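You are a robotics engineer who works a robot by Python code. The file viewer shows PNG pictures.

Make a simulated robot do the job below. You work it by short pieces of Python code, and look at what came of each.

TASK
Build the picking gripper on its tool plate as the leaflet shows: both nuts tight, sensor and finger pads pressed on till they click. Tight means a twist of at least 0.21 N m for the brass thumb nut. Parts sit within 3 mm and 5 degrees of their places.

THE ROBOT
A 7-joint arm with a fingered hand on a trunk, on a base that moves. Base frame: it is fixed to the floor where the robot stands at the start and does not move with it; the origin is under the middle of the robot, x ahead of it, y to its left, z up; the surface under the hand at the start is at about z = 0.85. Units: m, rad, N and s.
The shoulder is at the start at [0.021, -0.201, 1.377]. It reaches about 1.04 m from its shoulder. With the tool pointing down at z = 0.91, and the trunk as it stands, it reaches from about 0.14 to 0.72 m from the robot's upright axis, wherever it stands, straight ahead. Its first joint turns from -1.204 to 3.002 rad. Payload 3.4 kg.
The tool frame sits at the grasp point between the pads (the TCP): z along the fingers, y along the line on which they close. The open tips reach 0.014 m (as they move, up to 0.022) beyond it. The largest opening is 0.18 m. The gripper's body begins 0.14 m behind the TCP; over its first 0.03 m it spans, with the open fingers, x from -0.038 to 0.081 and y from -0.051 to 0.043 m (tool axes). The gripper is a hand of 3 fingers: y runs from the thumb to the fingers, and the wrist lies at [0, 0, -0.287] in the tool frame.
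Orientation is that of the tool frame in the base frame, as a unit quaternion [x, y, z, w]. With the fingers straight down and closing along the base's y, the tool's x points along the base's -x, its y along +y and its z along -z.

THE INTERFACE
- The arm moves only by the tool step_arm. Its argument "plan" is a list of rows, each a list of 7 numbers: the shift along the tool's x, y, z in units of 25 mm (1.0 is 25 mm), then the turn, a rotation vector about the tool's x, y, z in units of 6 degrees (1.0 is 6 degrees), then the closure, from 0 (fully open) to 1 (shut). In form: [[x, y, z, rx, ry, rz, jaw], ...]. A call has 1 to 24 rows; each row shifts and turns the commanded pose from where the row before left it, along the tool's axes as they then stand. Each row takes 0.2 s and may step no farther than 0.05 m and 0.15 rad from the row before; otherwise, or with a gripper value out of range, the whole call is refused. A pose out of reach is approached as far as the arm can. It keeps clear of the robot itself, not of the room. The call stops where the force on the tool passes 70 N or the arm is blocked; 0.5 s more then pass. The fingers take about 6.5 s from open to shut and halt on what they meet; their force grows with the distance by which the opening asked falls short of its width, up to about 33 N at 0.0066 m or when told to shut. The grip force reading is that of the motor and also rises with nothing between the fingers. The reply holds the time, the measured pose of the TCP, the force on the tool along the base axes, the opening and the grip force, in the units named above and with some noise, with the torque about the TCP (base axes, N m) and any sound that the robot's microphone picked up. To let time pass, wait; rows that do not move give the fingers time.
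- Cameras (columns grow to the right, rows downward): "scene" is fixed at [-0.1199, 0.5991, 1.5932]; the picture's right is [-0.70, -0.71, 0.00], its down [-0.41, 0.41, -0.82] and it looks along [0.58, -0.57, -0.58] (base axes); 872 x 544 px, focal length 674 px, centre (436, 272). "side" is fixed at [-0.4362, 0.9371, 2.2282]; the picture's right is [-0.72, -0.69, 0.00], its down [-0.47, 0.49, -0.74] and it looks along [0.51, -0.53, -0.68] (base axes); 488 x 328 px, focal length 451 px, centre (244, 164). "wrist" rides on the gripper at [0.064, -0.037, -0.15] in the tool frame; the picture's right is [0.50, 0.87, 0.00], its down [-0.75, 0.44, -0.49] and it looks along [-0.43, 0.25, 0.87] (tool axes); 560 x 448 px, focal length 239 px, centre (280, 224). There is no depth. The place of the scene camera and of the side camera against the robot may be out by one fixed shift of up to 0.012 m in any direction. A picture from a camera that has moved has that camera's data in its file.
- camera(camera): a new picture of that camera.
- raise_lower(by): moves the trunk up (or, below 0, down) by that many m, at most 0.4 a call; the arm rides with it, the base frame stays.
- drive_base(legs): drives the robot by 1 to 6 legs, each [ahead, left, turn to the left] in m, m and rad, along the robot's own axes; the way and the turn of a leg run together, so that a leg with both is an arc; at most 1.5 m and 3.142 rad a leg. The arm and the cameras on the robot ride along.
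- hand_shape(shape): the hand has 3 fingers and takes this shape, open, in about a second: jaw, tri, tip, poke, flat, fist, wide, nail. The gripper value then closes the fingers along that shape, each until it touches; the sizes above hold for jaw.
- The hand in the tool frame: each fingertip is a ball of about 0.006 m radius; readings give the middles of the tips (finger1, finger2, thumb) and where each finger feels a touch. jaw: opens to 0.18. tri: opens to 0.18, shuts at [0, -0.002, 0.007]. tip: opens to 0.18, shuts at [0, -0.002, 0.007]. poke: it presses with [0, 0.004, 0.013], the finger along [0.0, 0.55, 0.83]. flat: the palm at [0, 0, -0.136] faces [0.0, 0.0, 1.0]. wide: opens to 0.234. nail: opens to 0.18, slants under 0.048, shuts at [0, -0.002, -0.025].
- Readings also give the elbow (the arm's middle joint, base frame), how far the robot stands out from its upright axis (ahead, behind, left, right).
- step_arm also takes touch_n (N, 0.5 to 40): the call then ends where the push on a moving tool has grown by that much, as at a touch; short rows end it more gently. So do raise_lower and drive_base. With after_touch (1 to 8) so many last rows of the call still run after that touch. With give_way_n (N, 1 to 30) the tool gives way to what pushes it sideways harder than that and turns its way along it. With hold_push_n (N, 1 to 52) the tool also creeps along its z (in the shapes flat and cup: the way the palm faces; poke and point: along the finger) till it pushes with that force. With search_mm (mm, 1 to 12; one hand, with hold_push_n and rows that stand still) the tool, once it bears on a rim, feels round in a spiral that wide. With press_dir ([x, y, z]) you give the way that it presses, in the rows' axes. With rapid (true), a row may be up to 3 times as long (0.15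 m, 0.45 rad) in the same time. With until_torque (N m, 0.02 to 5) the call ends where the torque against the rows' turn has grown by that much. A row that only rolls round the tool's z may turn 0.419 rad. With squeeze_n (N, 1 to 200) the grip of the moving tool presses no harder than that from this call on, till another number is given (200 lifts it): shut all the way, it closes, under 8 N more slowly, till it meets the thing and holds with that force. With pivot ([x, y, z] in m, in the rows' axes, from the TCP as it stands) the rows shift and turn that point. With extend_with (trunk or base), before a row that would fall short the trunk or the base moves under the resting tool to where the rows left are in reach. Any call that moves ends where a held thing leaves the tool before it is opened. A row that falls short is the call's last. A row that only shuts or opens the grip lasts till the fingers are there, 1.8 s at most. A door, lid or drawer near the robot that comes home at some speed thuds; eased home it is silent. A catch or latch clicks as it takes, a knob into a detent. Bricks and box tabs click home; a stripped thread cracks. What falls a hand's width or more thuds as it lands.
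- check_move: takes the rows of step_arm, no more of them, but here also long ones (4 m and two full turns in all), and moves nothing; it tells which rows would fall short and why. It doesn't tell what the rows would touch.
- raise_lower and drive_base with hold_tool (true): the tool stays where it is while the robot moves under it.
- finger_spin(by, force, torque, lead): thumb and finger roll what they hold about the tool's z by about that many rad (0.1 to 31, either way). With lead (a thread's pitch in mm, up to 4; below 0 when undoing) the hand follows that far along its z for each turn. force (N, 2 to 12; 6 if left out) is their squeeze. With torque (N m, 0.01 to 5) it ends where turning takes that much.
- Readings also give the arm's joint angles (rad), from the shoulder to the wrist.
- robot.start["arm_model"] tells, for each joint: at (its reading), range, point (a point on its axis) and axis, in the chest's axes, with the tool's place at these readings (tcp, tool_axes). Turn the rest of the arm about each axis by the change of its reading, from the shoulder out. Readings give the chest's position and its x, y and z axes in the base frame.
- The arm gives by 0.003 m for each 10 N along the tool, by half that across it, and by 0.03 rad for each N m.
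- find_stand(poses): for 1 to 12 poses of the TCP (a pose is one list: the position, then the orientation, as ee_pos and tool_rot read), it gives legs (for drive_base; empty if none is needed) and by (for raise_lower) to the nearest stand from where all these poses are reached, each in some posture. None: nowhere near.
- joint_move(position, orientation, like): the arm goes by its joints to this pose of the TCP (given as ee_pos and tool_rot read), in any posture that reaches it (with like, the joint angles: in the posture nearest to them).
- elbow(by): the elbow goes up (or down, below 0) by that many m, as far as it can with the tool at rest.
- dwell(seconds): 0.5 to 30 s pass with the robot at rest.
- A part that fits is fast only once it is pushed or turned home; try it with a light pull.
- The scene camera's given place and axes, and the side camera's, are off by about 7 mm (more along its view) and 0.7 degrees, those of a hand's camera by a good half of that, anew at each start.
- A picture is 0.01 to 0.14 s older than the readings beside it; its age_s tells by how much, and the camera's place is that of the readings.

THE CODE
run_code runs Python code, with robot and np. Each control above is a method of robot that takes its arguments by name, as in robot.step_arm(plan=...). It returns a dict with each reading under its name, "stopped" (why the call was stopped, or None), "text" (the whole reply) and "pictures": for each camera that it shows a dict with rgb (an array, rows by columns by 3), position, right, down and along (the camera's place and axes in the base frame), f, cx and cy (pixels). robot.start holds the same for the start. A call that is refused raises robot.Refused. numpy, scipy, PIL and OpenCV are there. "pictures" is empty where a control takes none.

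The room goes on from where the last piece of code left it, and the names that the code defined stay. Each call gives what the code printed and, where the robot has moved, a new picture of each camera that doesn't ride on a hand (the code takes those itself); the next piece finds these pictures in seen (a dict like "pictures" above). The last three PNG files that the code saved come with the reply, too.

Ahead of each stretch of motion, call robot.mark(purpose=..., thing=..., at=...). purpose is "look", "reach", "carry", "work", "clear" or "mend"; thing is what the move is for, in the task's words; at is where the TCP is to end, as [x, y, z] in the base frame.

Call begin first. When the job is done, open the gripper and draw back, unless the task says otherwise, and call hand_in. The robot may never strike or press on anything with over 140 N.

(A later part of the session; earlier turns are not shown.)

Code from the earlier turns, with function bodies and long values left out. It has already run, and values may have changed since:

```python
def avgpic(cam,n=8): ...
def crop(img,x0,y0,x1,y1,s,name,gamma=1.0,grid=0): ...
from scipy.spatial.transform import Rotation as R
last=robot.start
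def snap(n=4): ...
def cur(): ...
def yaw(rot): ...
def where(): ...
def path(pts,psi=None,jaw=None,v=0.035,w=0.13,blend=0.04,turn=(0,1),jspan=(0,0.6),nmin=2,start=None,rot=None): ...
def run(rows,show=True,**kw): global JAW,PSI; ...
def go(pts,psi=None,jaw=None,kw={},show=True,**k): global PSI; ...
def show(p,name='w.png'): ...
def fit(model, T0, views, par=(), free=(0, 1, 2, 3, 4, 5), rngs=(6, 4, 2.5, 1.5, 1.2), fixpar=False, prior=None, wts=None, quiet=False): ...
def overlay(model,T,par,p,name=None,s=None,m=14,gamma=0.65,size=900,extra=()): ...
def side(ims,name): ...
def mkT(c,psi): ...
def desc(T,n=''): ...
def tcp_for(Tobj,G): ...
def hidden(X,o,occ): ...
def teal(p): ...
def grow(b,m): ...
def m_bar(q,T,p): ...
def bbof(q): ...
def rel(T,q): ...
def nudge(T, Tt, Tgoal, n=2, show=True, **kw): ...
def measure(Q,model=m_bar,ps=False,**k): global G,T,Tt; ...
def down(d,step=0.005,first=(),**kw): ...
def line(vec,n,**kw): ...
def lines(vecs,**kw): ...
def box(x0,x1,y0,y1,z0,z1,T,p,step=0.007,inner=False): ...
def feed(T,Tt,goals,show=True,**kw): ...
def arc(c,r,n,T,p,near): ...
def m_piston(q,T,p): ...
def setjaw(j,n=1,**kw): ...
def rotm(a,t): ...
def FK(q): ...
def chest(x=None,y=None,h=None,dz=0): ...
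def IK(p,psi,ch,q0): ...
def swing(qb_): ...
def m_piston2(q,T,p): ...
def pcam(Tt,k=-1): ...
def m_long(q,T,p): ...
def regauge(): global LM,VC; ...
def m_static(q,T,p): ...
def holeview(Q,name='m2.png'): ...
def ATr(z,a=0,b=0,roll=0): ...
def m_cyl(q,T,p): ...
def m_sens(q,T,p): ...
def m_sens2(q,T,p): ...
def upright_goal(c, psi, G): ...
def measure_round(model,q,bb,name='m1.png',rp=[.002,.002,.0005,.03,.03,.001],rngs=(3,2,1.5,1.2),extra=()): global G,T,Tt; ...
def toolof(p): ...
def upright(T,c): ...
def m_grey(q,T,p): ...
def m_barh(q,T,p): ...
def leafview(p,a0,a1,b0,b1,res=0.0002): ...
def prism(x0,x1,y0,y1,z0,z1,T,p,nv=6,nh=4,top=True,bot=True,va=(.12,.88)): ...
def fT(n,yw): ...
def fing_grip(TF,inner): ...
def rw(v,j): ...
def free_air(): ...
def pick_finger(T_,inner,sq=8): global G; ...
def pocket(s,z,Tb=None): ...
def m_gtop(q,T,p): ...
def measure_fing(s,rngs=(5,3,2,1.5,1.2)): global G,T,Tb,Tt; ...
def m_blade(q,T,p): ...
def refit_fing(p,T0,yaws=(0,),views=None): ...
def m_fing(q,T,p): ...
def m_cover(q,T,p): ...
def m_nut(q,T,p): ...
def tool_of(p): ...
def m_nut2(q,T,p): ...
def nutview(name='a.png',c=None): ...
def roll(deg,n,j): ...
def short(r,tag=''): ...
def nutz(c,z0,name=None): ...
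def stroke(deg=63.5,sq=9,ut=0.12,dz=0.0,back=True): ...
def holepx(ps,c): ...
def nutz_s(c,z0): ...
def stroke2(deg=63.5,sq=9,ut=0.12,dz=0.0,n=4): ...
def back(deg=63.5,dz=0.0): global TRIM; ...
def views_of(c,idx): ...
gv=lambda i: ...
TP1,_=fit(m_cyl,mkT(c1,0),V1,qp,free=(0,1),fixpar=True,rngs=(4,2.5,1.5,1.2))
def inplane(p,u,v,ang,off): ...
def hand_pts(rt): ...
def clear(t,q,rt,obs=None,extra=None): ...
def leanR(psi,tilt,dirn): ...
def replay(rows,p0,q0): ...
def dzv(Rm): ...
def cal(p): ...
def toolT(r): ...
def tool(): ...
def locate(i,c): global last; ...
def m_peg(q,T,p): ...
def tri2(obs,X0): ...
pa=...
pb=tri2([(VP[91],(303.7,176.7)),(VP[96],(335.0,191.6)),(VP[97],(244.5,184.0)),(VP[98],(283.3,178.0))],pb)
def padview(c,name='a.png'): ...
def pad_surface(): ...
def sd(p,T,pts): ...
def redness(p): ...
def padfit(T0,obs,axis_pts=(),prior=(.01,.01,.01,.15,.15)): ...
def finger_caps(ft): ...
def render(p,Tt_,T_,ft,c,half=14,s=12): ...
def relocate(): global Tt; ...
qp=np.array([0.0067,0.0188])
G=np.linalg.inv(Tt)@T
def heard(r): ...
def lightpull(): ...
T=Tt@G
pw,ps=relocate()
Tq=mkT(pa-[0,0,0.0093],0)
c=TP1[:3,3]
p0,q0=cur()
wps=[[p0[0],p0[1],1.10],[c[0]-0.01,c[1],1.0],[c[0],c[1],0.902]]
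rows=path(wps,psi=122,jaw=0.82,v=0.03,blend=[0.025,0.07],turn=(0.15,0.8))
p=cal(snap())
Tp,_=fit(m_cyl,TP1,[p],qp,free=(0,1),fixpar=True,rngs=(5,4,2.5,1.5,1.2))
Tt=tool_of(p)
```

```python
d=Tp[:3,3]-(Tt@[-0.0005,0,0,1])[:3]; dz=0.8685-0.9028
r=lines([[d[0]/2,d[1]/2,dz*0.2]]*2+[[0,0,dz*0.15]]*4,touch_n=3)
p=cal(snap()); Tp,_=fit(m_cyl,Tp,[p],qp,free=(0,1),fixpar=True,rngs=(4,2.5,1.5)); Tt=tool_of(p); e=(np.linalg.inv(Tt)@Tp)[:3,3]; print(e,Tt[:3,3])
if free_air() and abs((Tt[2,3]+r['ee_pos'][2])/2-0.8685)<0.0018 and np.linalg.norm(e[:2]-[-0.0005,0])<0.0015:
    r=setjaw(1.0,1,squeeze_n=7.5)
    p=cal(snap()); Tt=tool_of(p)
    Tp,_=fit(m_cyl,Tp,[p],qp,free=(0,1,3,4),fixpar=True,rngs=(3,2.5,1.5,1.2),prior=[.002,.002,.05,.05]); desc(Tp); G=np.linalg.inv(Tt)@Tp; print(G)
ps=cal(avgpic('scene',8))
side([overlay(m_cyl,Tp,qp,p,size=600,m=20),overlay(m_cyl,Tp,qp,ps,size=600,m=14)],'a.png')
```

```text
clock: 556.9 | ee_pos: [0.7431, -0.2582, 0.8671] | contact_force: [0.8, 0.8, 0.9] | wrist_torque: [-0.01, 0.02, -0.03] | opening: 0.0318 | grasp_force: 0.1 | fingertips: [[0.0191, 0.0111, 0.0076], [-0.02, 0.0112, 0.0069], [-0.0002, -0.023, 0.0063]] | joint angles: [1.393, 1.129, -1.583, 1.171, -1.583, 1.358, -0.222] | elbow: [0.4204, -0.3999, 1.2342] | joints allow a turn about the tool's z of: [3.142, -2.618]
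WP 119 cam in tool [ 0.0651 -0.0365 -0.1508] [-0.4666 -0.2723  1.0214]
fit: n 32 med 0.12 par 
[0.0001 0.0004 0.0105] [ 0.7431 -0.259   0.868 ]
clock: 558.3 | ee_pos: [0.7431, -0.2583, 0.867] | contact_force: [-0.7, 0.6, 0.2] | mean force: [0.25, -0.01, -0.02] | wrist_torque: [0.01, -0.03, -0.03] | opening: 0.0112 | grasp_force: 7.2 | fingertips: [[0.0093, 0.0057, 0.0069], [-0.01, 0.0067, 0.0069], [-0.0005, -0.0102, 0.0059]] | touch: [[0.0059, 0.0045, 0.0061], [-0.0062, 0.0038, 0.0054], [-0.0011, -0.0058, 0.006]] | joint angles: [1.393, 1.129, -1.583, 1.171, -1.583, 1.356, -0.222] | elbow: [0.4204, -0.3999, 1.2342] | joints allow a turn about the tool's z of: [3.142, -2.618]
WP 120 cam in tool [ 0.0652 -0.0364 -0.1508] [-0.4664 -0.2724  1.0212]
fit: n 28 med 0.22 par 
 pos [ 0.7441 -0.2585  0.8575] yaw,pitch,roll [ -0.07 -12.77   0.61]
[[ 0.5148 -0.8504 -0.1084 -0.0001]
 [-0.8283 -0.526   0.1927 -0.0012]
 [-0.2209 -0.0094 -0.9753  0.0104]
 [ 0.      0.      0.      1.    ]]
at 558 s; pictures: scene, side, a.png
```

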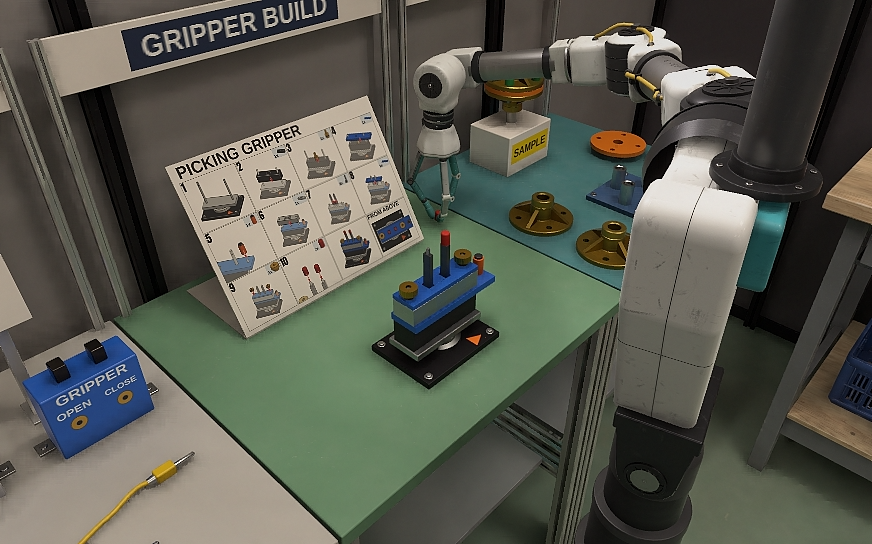

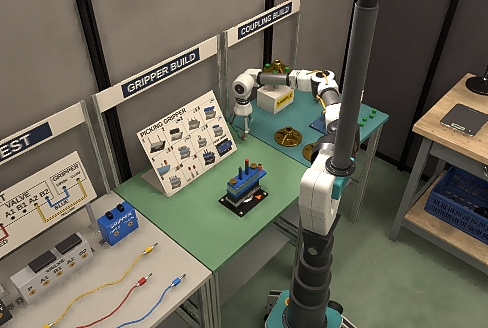

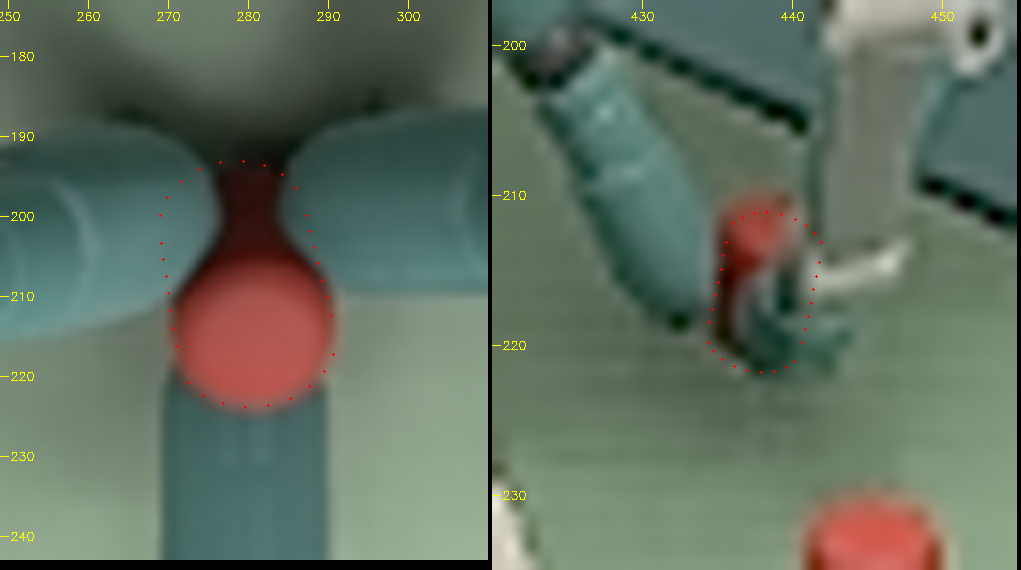

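```python
T0=Tp.copy(); T0[2,3]+=0.0017
Tp2,_=fit(m_cyl,T0,[p],qp,free=(0,1,3,4),fixpar=True,rngs=(2.5,1.5,1.2),prior=[.002,.002,.1,.1]); desc(Tp2); G=np.linalg.inv(Tt)@Tp2; print(G)
# go half way with the lean, which one view gives only roughly
Gh=G.copy(); a=G[:3,2]; Gh[:3,:3]=R.from_rotvec(0.5*np.cross(a,[0,0,-1])).as_matrix()@G[:3,:3]; Gh[:3,3]=[-0.0005,0,0]-0.009*Gh[:3,2]
t,q=tcp_for(upright_goal(pb+[0,0,0.007],160,Gh),Gh); t=t-dzv(q.as_matrix()); print(t,yaw(q),q.apply([0,0,1]))
robot.mark(purpose='carry',thing='finger pad',at=[float(t[0]),float(t[1]),1.066])
p0,q0=cur()
r=go([[p0[0]-0.005,p0[1],0.98],[0.60,-0.13,1.10],[t[0],t[1],1.11],t],psi=yaw(q),rot=q,v=0.028,blend=[0.06,0.08,0.025],turn=(0.3,0.85))
pw,ps=relocate(); T=Tt@G; desc(T)
side([overlay(m_cyl,T,qp,pw,size=700,m=10,extra=[pb]),overlay(m_cyl,T,qp,ps,size=800,m=12,extra=[pb])],'a.png')
side([crop(pw['rgb'],262,186,298,228,20,None,0.7,2),crop(ps['rgb'],415,226,441,262,24,None,0.6,2)],'b.png')
```

```text
fit: n 28 med 0.15 par 
 pos [ 0.7446 -0.2588  0.8593] yaw,pitch,roll [ -0.02 -10.58   1.71]
[[ 0.5183 -0.8522 -0.072   0.0004]
 [-0.8353 -0.5225  0.1711 -0.0015]
 [-0.1834 -0.0285 -0.9826  0.0086]
 [ 0.      0.      0.      1.    ]]
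[0.4648 0.0394 1.0715] 159.9096696818914 [-0.0637 -0.0688 -0.9956]
clock: 563.4 | ee_pos: [0.4629, 0.0437, 1.0709] | contact_force: [-0.5, -0.1, -0.4] | wrist_torque: [0.03, 0.03, -0.02] | opening: 0.0107 | grasp_force: 7.4 | fingertips: [[0.0091, 0.0061, 0.0068], [-0.01, 0.0067, 0.0069], [-0.0006, -0.0106, 0.007]] | touch: [[0.0047, 0.0058, 0.0056], [-0.0059, 0.0035, 0.0062], [-0.0011, -0.0056, 0.0066]] | joint angles: [1.724, 0.782, -1.504, 2.011, -1.358, 1.749, 0.318] | elbow: [0.4961, -0.2864, 1.3142] | joints allow a turn about the tool's z of: [2.793, -3.316]
TCP [0.4629 0.0414 1.0713] yaw 159.74 z axis [-0.0662 -0.0701 -0.9953]
WP 121 cam in tool [ 0.0651 -0.0355 -0.1502] [-0.4655 -0.2698  1.0204]
 pos [0.4618 0.0425 1.0627] yaw,pitch,roll [38.11 -5.1   0.77]
at 563 s; pictures: scene, side, a.png, b.png
```

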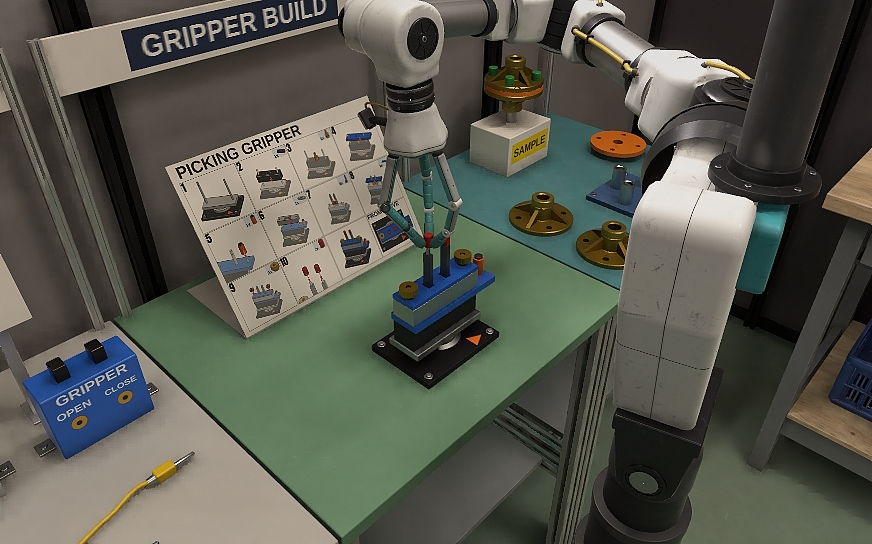

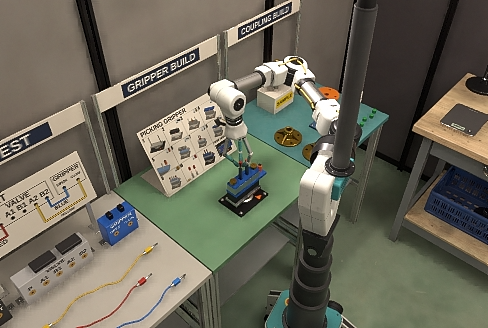

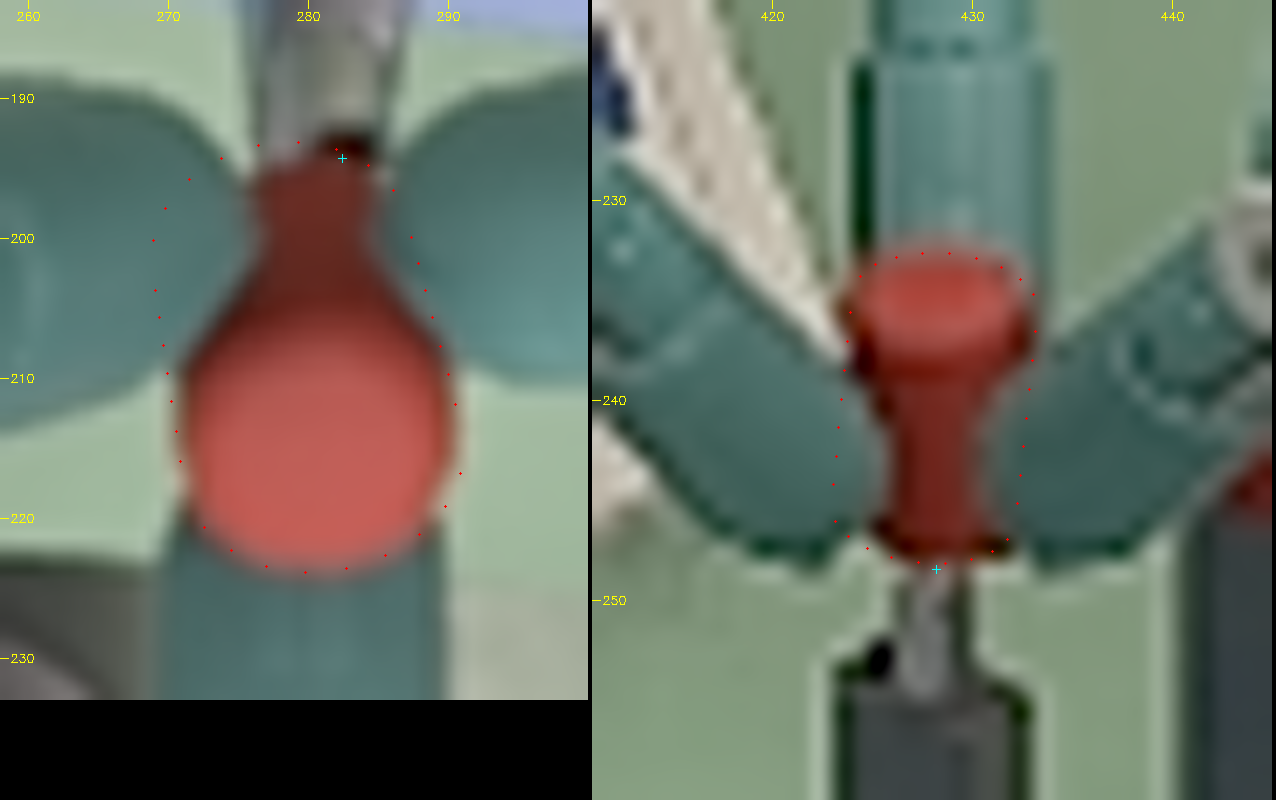

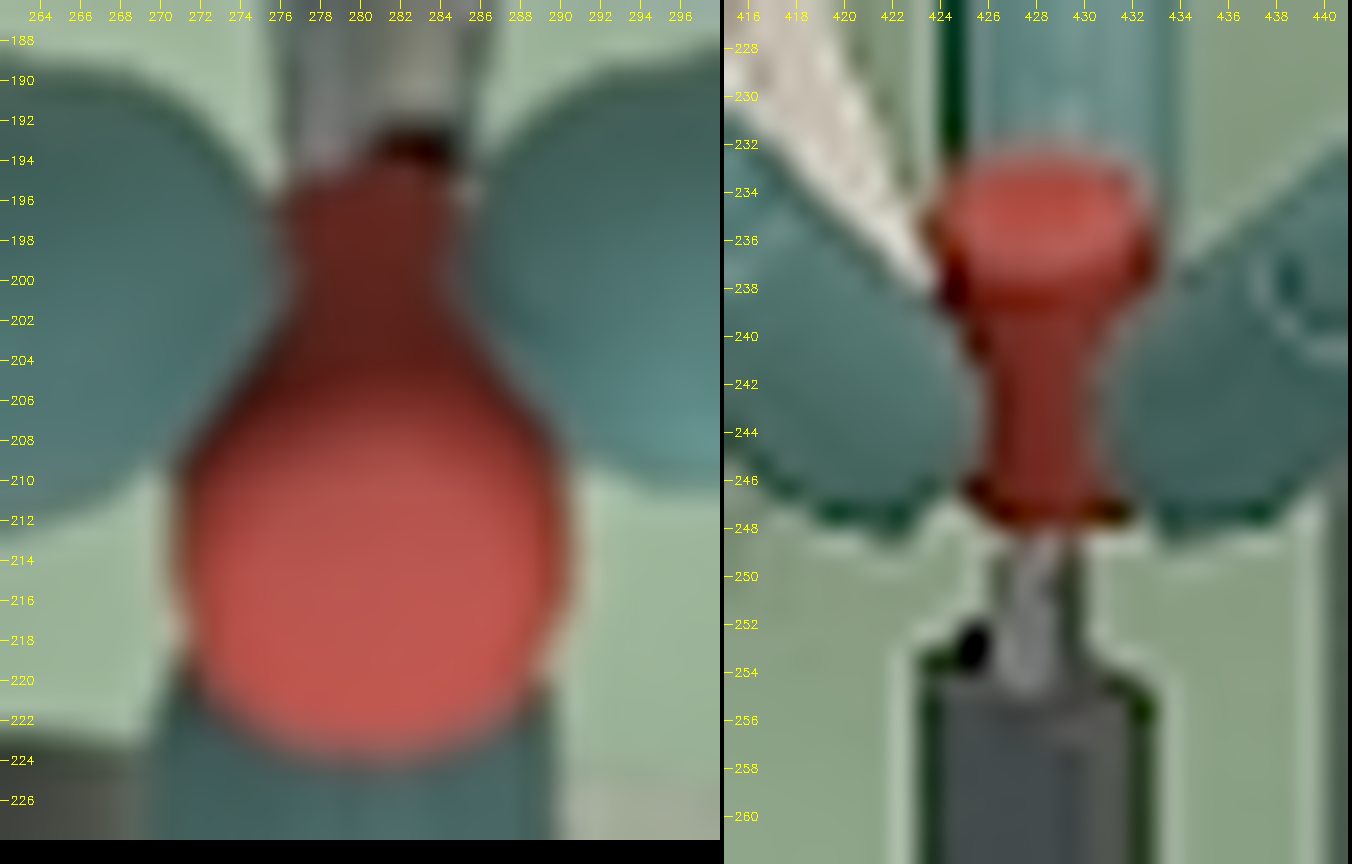

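```python
ow=[(270.5,212),(270.7,216),(272.8,221),(276,223.5),(280.5,224.5),(285,223.4),(288.3,220.8),(290.6,216),(290.7,212),(276.8,194.7),(279,194.0)]
o3=np.array([(423.5,235.5),(424.8,233.3),(428.3,232.1),(431.8,233.3),(433.1,236),(433.1,237.5),(424.7,246.4),(426,247.7),(428.5,248.3),(431.3,247.9)])+[0.15,0]
for ax in ([],[((Tt@[-0.0007,0.0005,-0.0003,1])[:3],0.0005)]):
    T=padfit(Tt@G,[(pw,ow,0.3),(ps,o3,0.3)],ax); desc(T); print(T[:3,2],'bottom-peg',(T[:3,3]-pb)*1000)
G=np.linalg.inv(Tt)@T; print(G)
side([overlay(m_cyl,T,qp,pw,size=700,m=10,extra=[pb]),overlay(m_cyl,T,qp,ps,size=800,m=12,extra=[pb])],'a.png')
```

```text
res [ 0.2 -0.4 -0.2  0.6  0.8  0.2 -0.5 -0.5  1.  -0.1  0.8  1.1  0.8  1.3  0.3 -0.2 -0.1 -1.   0.6  1.3  1.8 -0.1 -0.1  0.1 -0.4  0.4]
sd [0.3    0.5472 0.1741 2.1604 1.1206]
 pos [0.4613 0.0412 1.0632] yaw,pitch,roll [38.05 -1.41 -2.85]
[-0.05    0.024   0.9985] bottom-peg [-2.6576  2.0503  7.6437]
res [ 0.1 -0.3 -0.2  0.5  0.8  0.2 -0.5 -0.6  1.1 -0.1  0.9  1.1  0.8  1.3  0.3 -0.2 -0.  -1.2  0.6  1.3  1.8  0.   0.6 -0.1 -0.1  0.1 -0.3  0.4]
sd [0.2977 0.5135 0.1703 2.0514 1.1278]
 pos [0.4612 0.0413 1.0632] yaw,pitch,roll [38.07 -1.52 -2.15]
[-0.0439  0.0132  0.9989] bottom-peg [-2.7356  2.2237  7.6588]
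[[ 0.5231 -0.8482 -0.0829  0.0003]
 [-0.8435 -0.5292  0.0918 -0.0001]
 [-0.1217  0.0219 -0.9923  0.0083]
 [ 0.      0.      0.      1.    ]]
at 563 s; pictures: a.png
```

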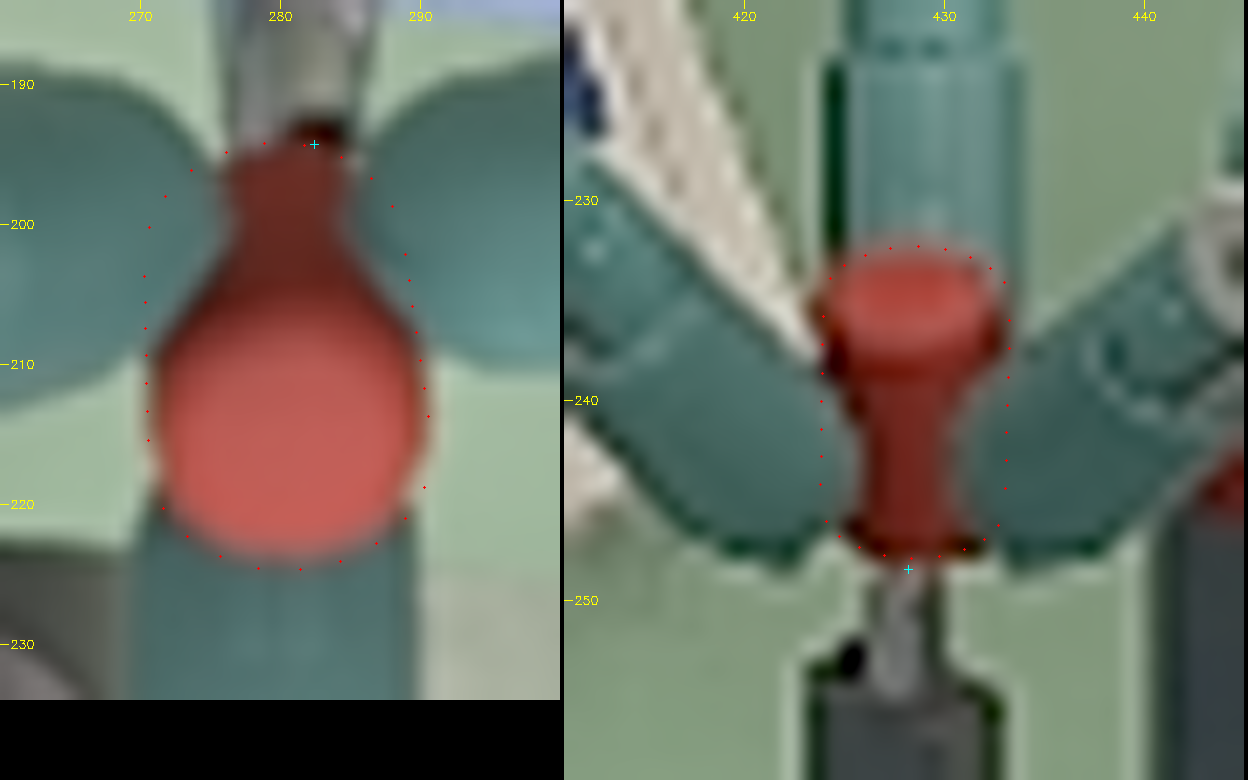

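```python
robot.mark(purpose='work',thing='finger pad',at=[0.4645,0.0395,1.054])
r=feed(T,Tt,[upright(T,pb+[-0.001,0.0008,0.0055]),upright(T,pb+[-0.0002,0.0002,0.0035]),upright(T,pb+[-0.0002,0.0002,0.002])],touch_n=2.5)
pw,ps=relocate(); T=Tt@G; print('bottom-peg',(T[:3,3]-pb)*1000,T[:3,2])
side([overlay(m_cyl,T,qp,pw,size=700,m=16,extra=[pb,pb-[0,0,0.0095]]),overlay(m_cyl,T,qp,ps,size=800,m=12,extra=[pb])],'a.png')
```

```text
clock: 564.4 | ee_pos: [0.4664, 0.0404, 1.0647] | contact_force: [-0.1, 0.2, -1.0] | wrist_torque: [-0.01, 0.0, -0.01] | opening: 0.0107 | grasp_force: 7.6 | fingertips: [[0.0091, 0.0061, 0.0068], [-0.0103, 0.0038, 0.007], [-0.0006, -0.0106, 0.007]] | touch: [[0.0052, 0.0053, 0.0064], [-0.0065, 0.0041, 0.0056], [-0.0014, -0.0056, 0.0057]] | joint angles: [1.7, 0.803, -1.504, 1.983, -1.347, 1.74, 0.269] | elbow: [0.494, -0.2924, 1.3047] | joints allow a turn about the tool's z of: [2.793, -3.142]
WP 122 cam in tool [ 0.0648 -0.036  -0.1507] [-0.4657 -0.2695  1.0241]
bottom-peg [ 0.9199 -1.0507  1.342 ] [-0.0046 -0.0013  1.    ]
at 564 s; pictures: scene, side, a.png
```

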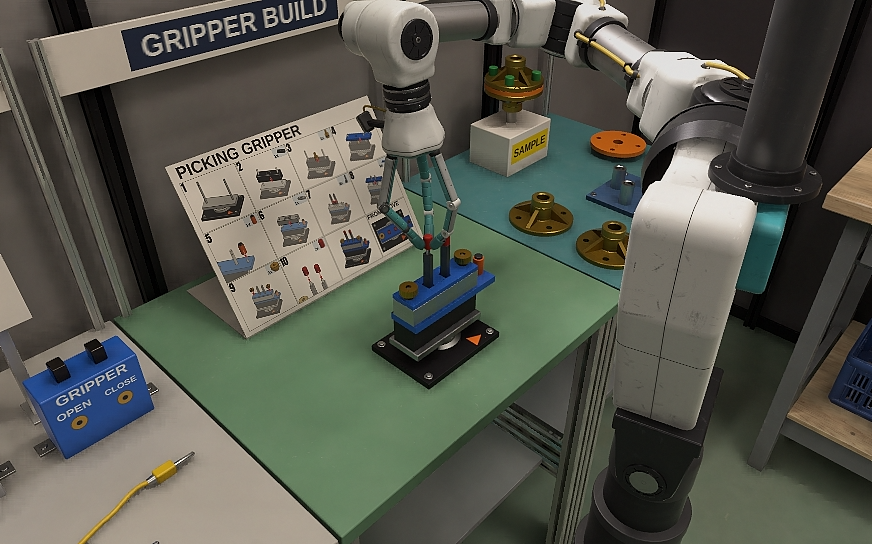

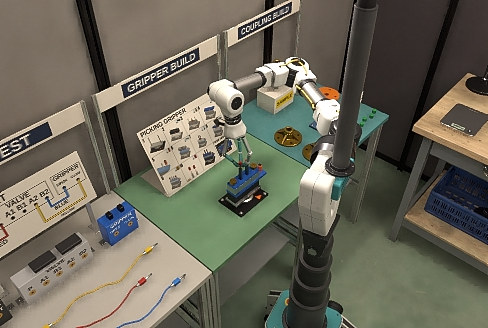

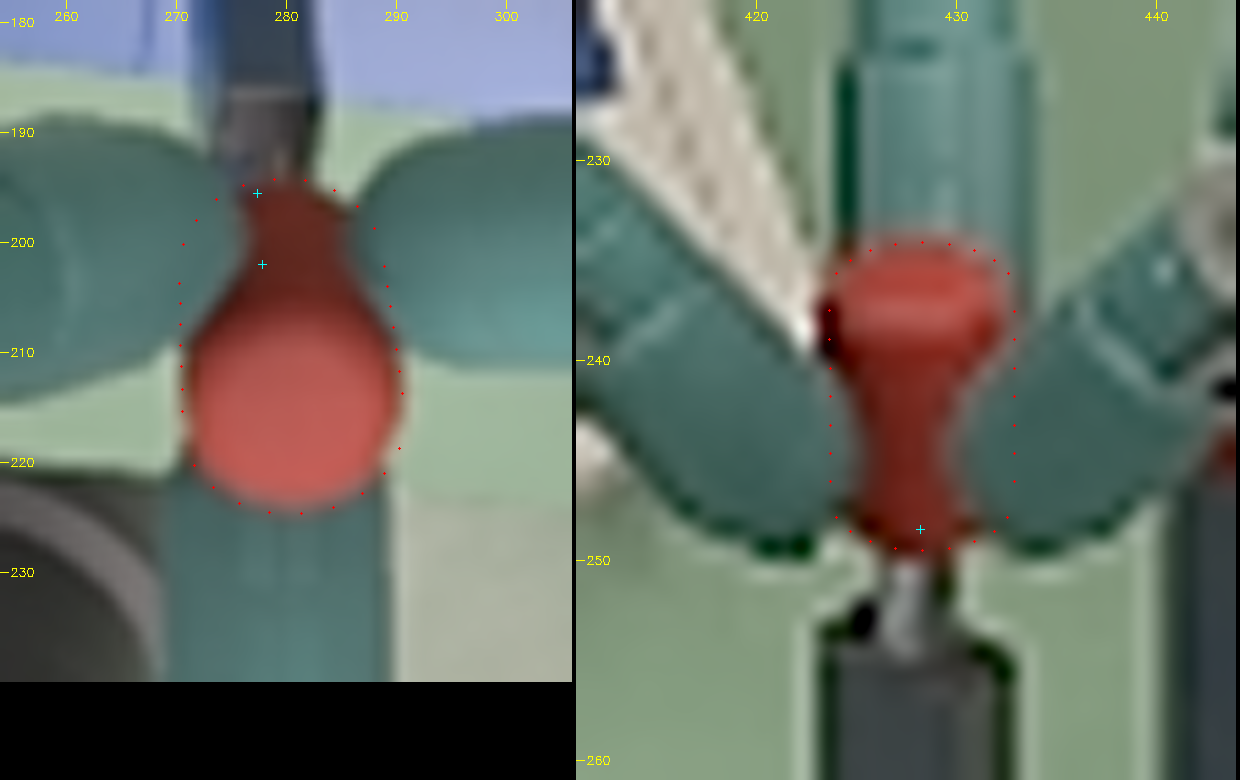

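```python
r=lines([[-0.0010,0.0007,0]]+[[0,0,-0.0007]]*4+[[0,0,-0.001]]*6,touch_n=3)
pw,ps=relocate(); T=Tt@G; print('bottom-peg',(T[:3,3]-pb)*1000); print(heard(r))
side([overlay(m_cyl,T,qp,pw,size=700,m=16,extra=[pb]),overlay(m_cyl,T,qp,ps,size=800,m=12,extra=[pb])],'a.png')
```

```text
clock: 567.2 | ee_pos: [0.4666, 0.0399, 1.0559] | contact_force: [-0.6, 0.6, -0.4] | wrist_torque: [0.02, 0.01, -0.01] | opening: 0.01 | grasp_force: 7.7 | fingertips: [[0.0091, 0.0048, 0.007], [-0.009, 0.0072, 0.0066], [-0.0006, -0.0106, 0.007]] | touch: [[0.0059, 0.0036, 0.0057], [-0.0064, 0.0042, 0.0061], [-0.001, -0.0056, 0.0061]] | joint angles: [1.686, 0.806, -1.51, 1.988, -1.363, 1.73, 0.271] | elbow: [0.495, -0.2953, 1.3007] | joints allow a turn about the tool's z of: [2.793, -3.142]
WP 123 cam in tool [ 0.0639 -0.0366 -0.1512] [-0.4642 -0.2697  1.0248]
bottom-peg [ 0.4722 -0.678  -7.1559]
[]
at 567 s; pictures: scene, side, a.png
```

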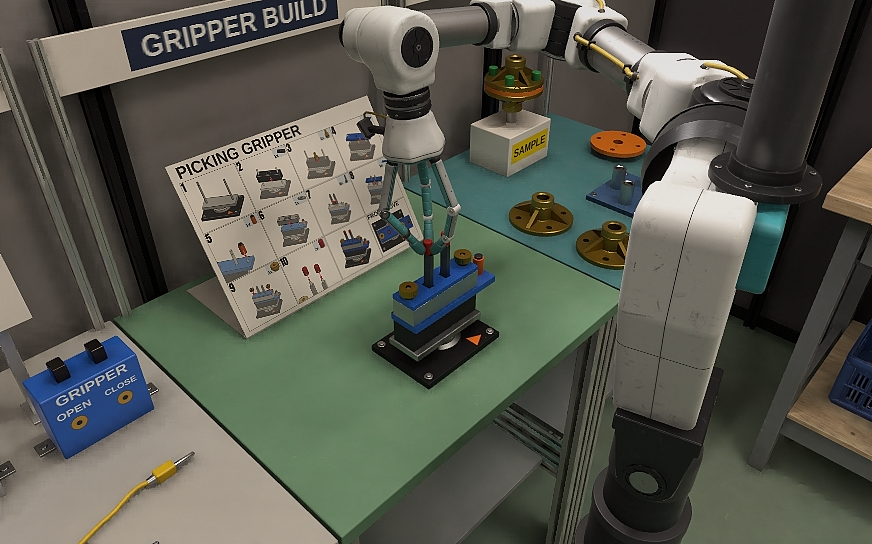

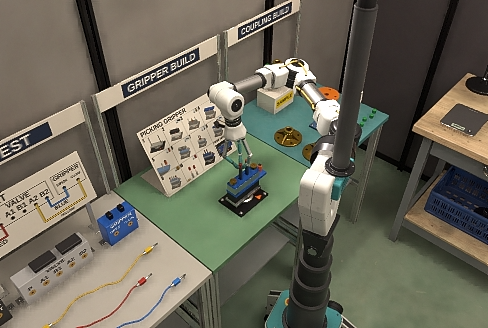

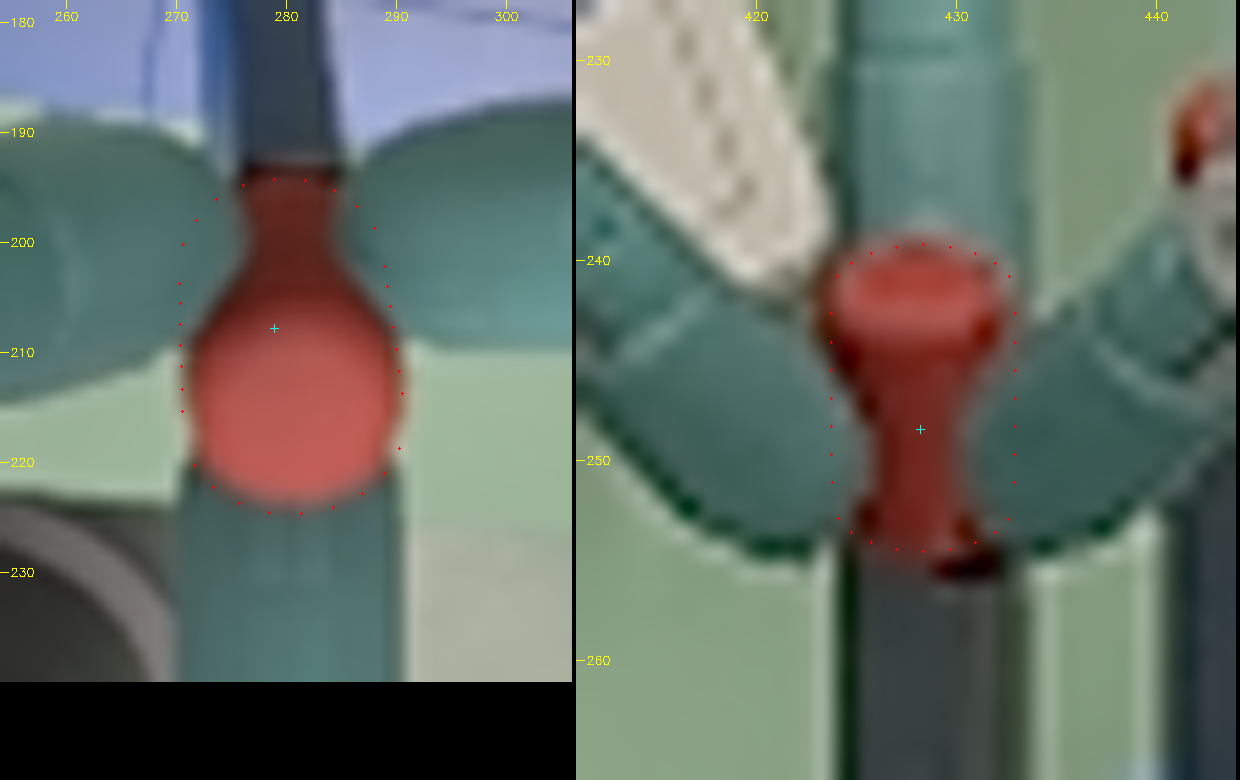

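```python
snapped=False
for n in (4,1,1,1,1):
    r=lines([[0,0,-0.0009]]*n,touch_n=14,show=False); short(r)
    snapped=bool(heard(r))
    if snapped or r['stopped'] or r['contact_force'][2]>14: break
pw,ps=relocate(); T=Tt@G; print('bottom-peg',(T[:3,3]-pb)*1000); print(r['fingertips'])
side([overlay(m_cyl,T,qp,pw,size=700,m=16,extra=[pb]),overlay(m_cyl,T,qp,ps,size=800,m=12,extra=[pb])],'a.png')
if snapped:
    up=0
    for n in (4,1,1):
        r=lines([[0,0,0.001]]*n,show=False); up+=n*0.001; short(r)
        if r['contact_force'][2]<-1.8 or r['stopped']: break
    pw,ps=relocate(); T=Tt@G; print('bottom-peg',(T[:3,3]-pb)*1000); print(r['fingertips'])
    side([overlay(m_cyl,T,qp,pw,size=700,m=16,extra=[pb]),overlay(m_cyl,T,qp,ps,size=800,m=12,extra=[pb])],'b.png')
```

```text
t 568.2 yaw 159.7 [0.4659 0.0393 1.055 ] F [0.0, 1.0, 5.2] Tz 0.03 op 0.0098 gf 7.0 touch  []
 t 568.6 yaw 159.7 [0.4663 0.0395 1.0545] F [0.2, -0.1, 4.1] Tz 0.0 op 0.0098 gf 8.0 touch  ['heard: snap']
WP 124 cam in tool [ 0.0647 -0.0379 -0.1507] [-0.4653 -0.2697  1.0223]
bottom-peg [ 1.0807 -0.0652 -9.2993]
[[0.0094, 0.006, 0.0069], [-0.0095, 0.0059, 0.0071], [-0.0006, -0.0106, 0.007]]
 t 569.8 yaw 159.7 [0.4676 0.0409 1.0545] F [0.7, -0.9, -1.8] Tz -0.02 op 0.0095 gf 7.3 touch  []
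 t 570.0 yaw 159.7 [0.4678 0.0408 1.0548] F [0.5, 0.0, -1.7] Tz -0.01 op 0.0094 gf 7.6 touch  []
 t 570.3 yaw 159.7 [0.4663 0.0407 1.0552] F [0.2, -0.1, -3.5] Tz -0.03 op 0.0094 gf 7.3 touch  []
WP 125 cam in tool [ 0.0654 -0.0361 -0.15  ] [-0.4672 -0.2717  1.0221]
bottom-peg [ 0.9417 -0.5433 -8.242 ]
[[0.0094, 0.006, 0.0069], [-0.0095, 0.0059, 0.0071], [-0.0006, -0.0106, 0.007]]
at 570 s; pictures: scene, side, a.png, b.png
```

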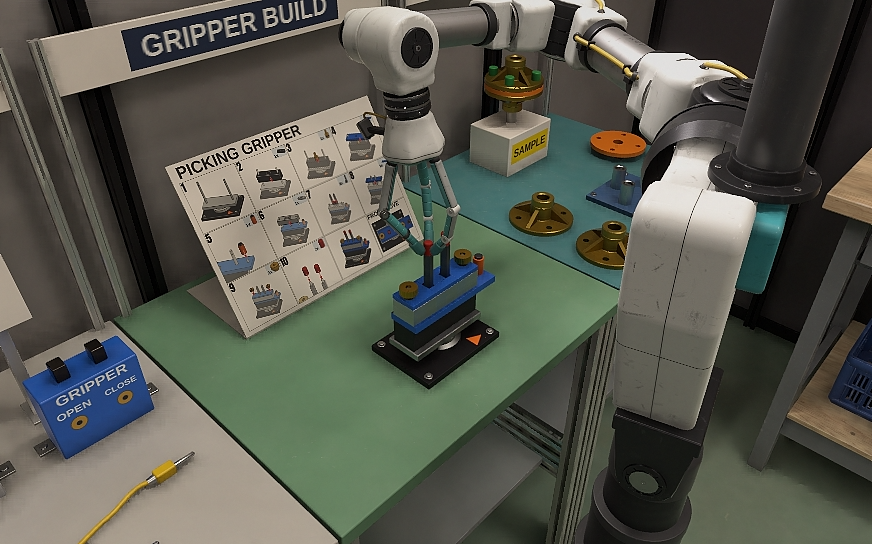

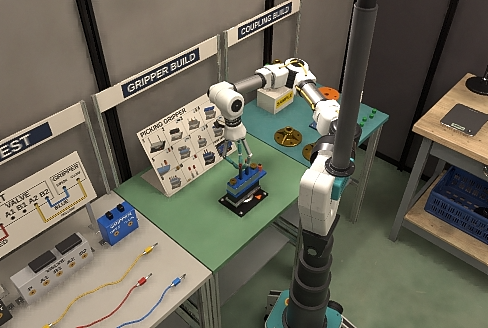

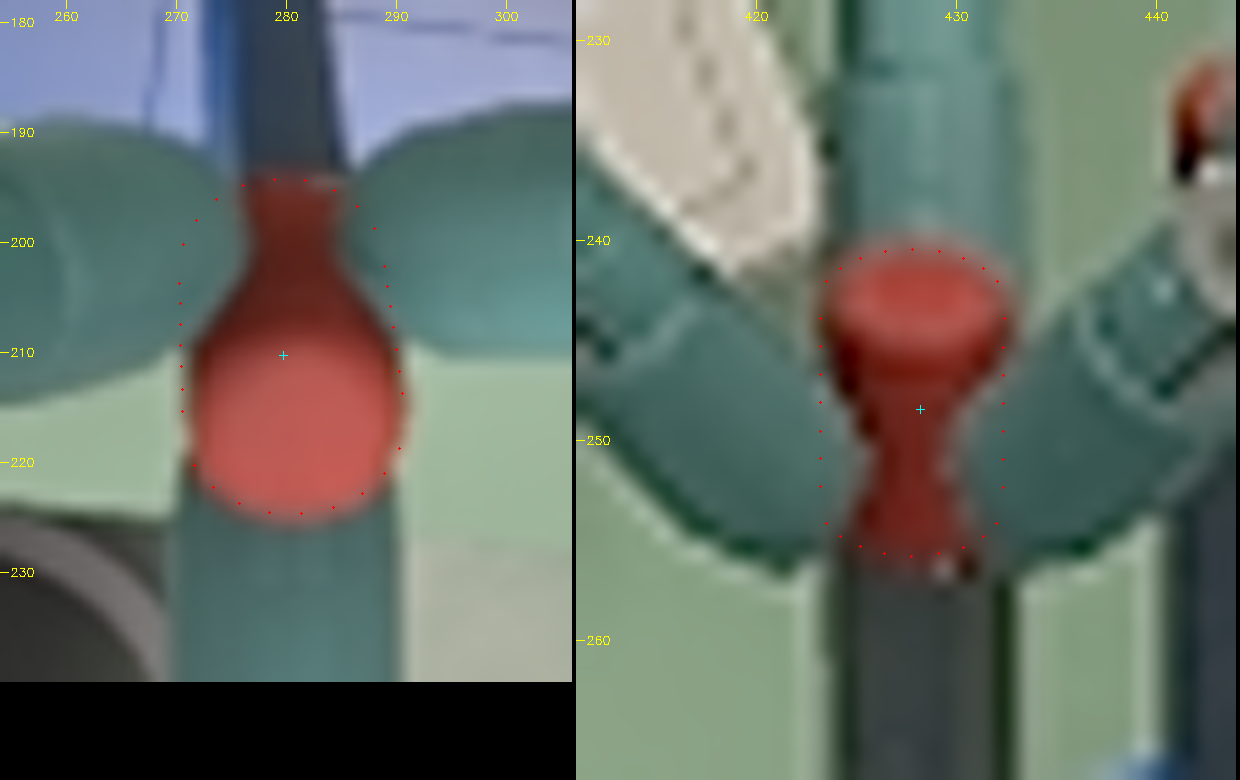

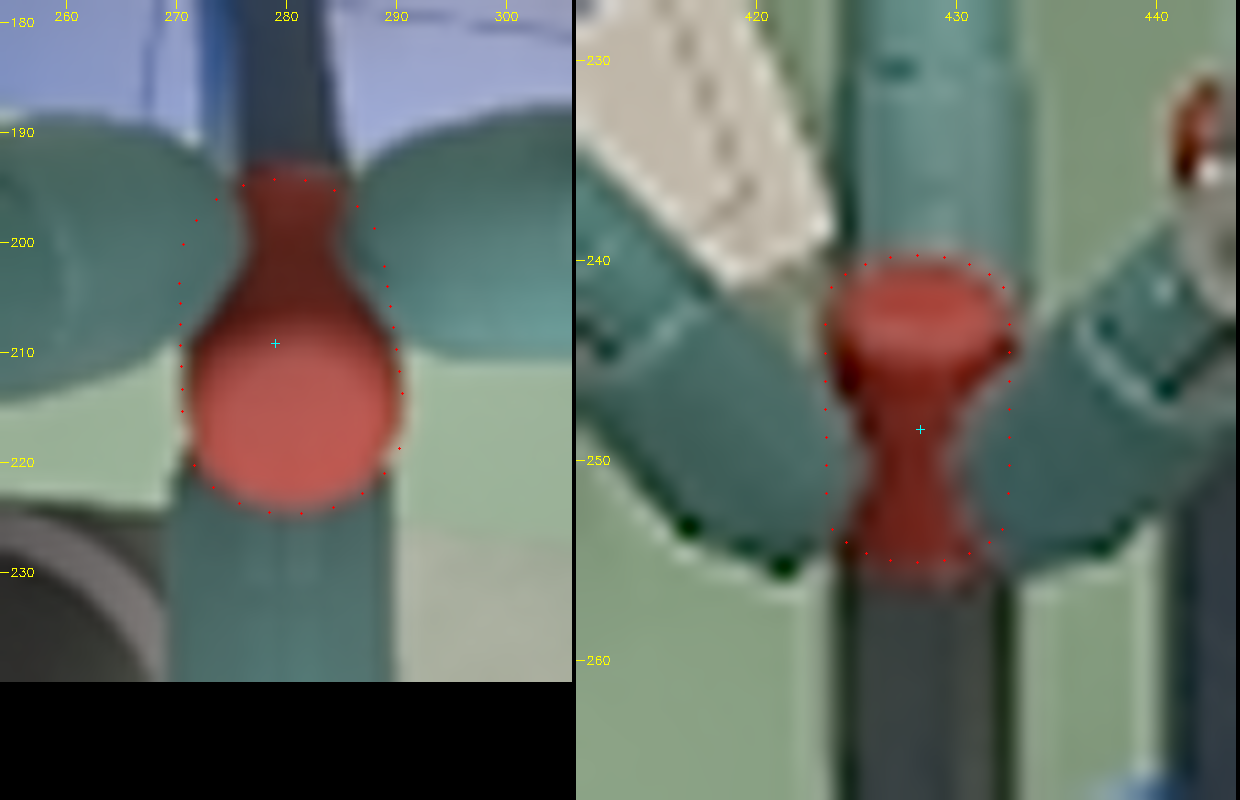

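```python
robot.mark(purpose='clear',thing='finger pad',at=[0.43,-0.03,1.19])
q=cur()[1]
r=run([[*map(float,q.inv().apply([0,0,-0.002])/0.025),0,0,0,1.0],[0,0,0,0,0,0,0.83]],False); short(r)
if free_air():
    p0=cur()[0]
    r=go([[p0[0],p0[1],1.125],[0.43,-0.03,1.19]],psi=160,jaw=0.55,v=0.022,blend=0.04,turn=(0.3,1),jspan=(0.2,1))
pw=cal(snap(8)); ps=cal(avgpic('scene',12))
show(pw); crop(ps['rgb'],360,215,515,395,7,'a.png',0.75,20)
```

```text
t 571.7 yaw 159.8 [0.4664 0.0396 1.0539] F [-0.2, 0.7, -0.3] Tz 0.0 op 0.03 gf 0.1   []
clock: 574.3 | ee_pos: [0.4296, -0.029, 1.1885] | contact_force: [0.1, 0.5, -0.3] | wrist_torque: [-0.02, -0.01, 0.02] | opening: 0.0807 | grasp_force: 0.0 | fingertips: [[0.0399, 0.0237, 0.0083], [-0.0403, 0.0233, 0.0064], [0.0003, -0.0472, 0.0075]] | joint angles: [1.97, 0.988, -1.41, 2.124, -1.131, 1.864, 0.281] | elbow: [0.4425, -0.3606, 1.3675] | joints allow a turn about the tool's z of: [2.793, -3.316]
TCP [ 0.4287 -0.0297  1.1887] yaw 160.15 z axis [-0.0026 -0.0065 -1.    ]
WP 126 cam in tool [ 0.0636 -0.0363 -0.1501] [-0.4676 -0.2692  1.0219]
at 574 s; pictures: scene, side, w.png, a.png
```

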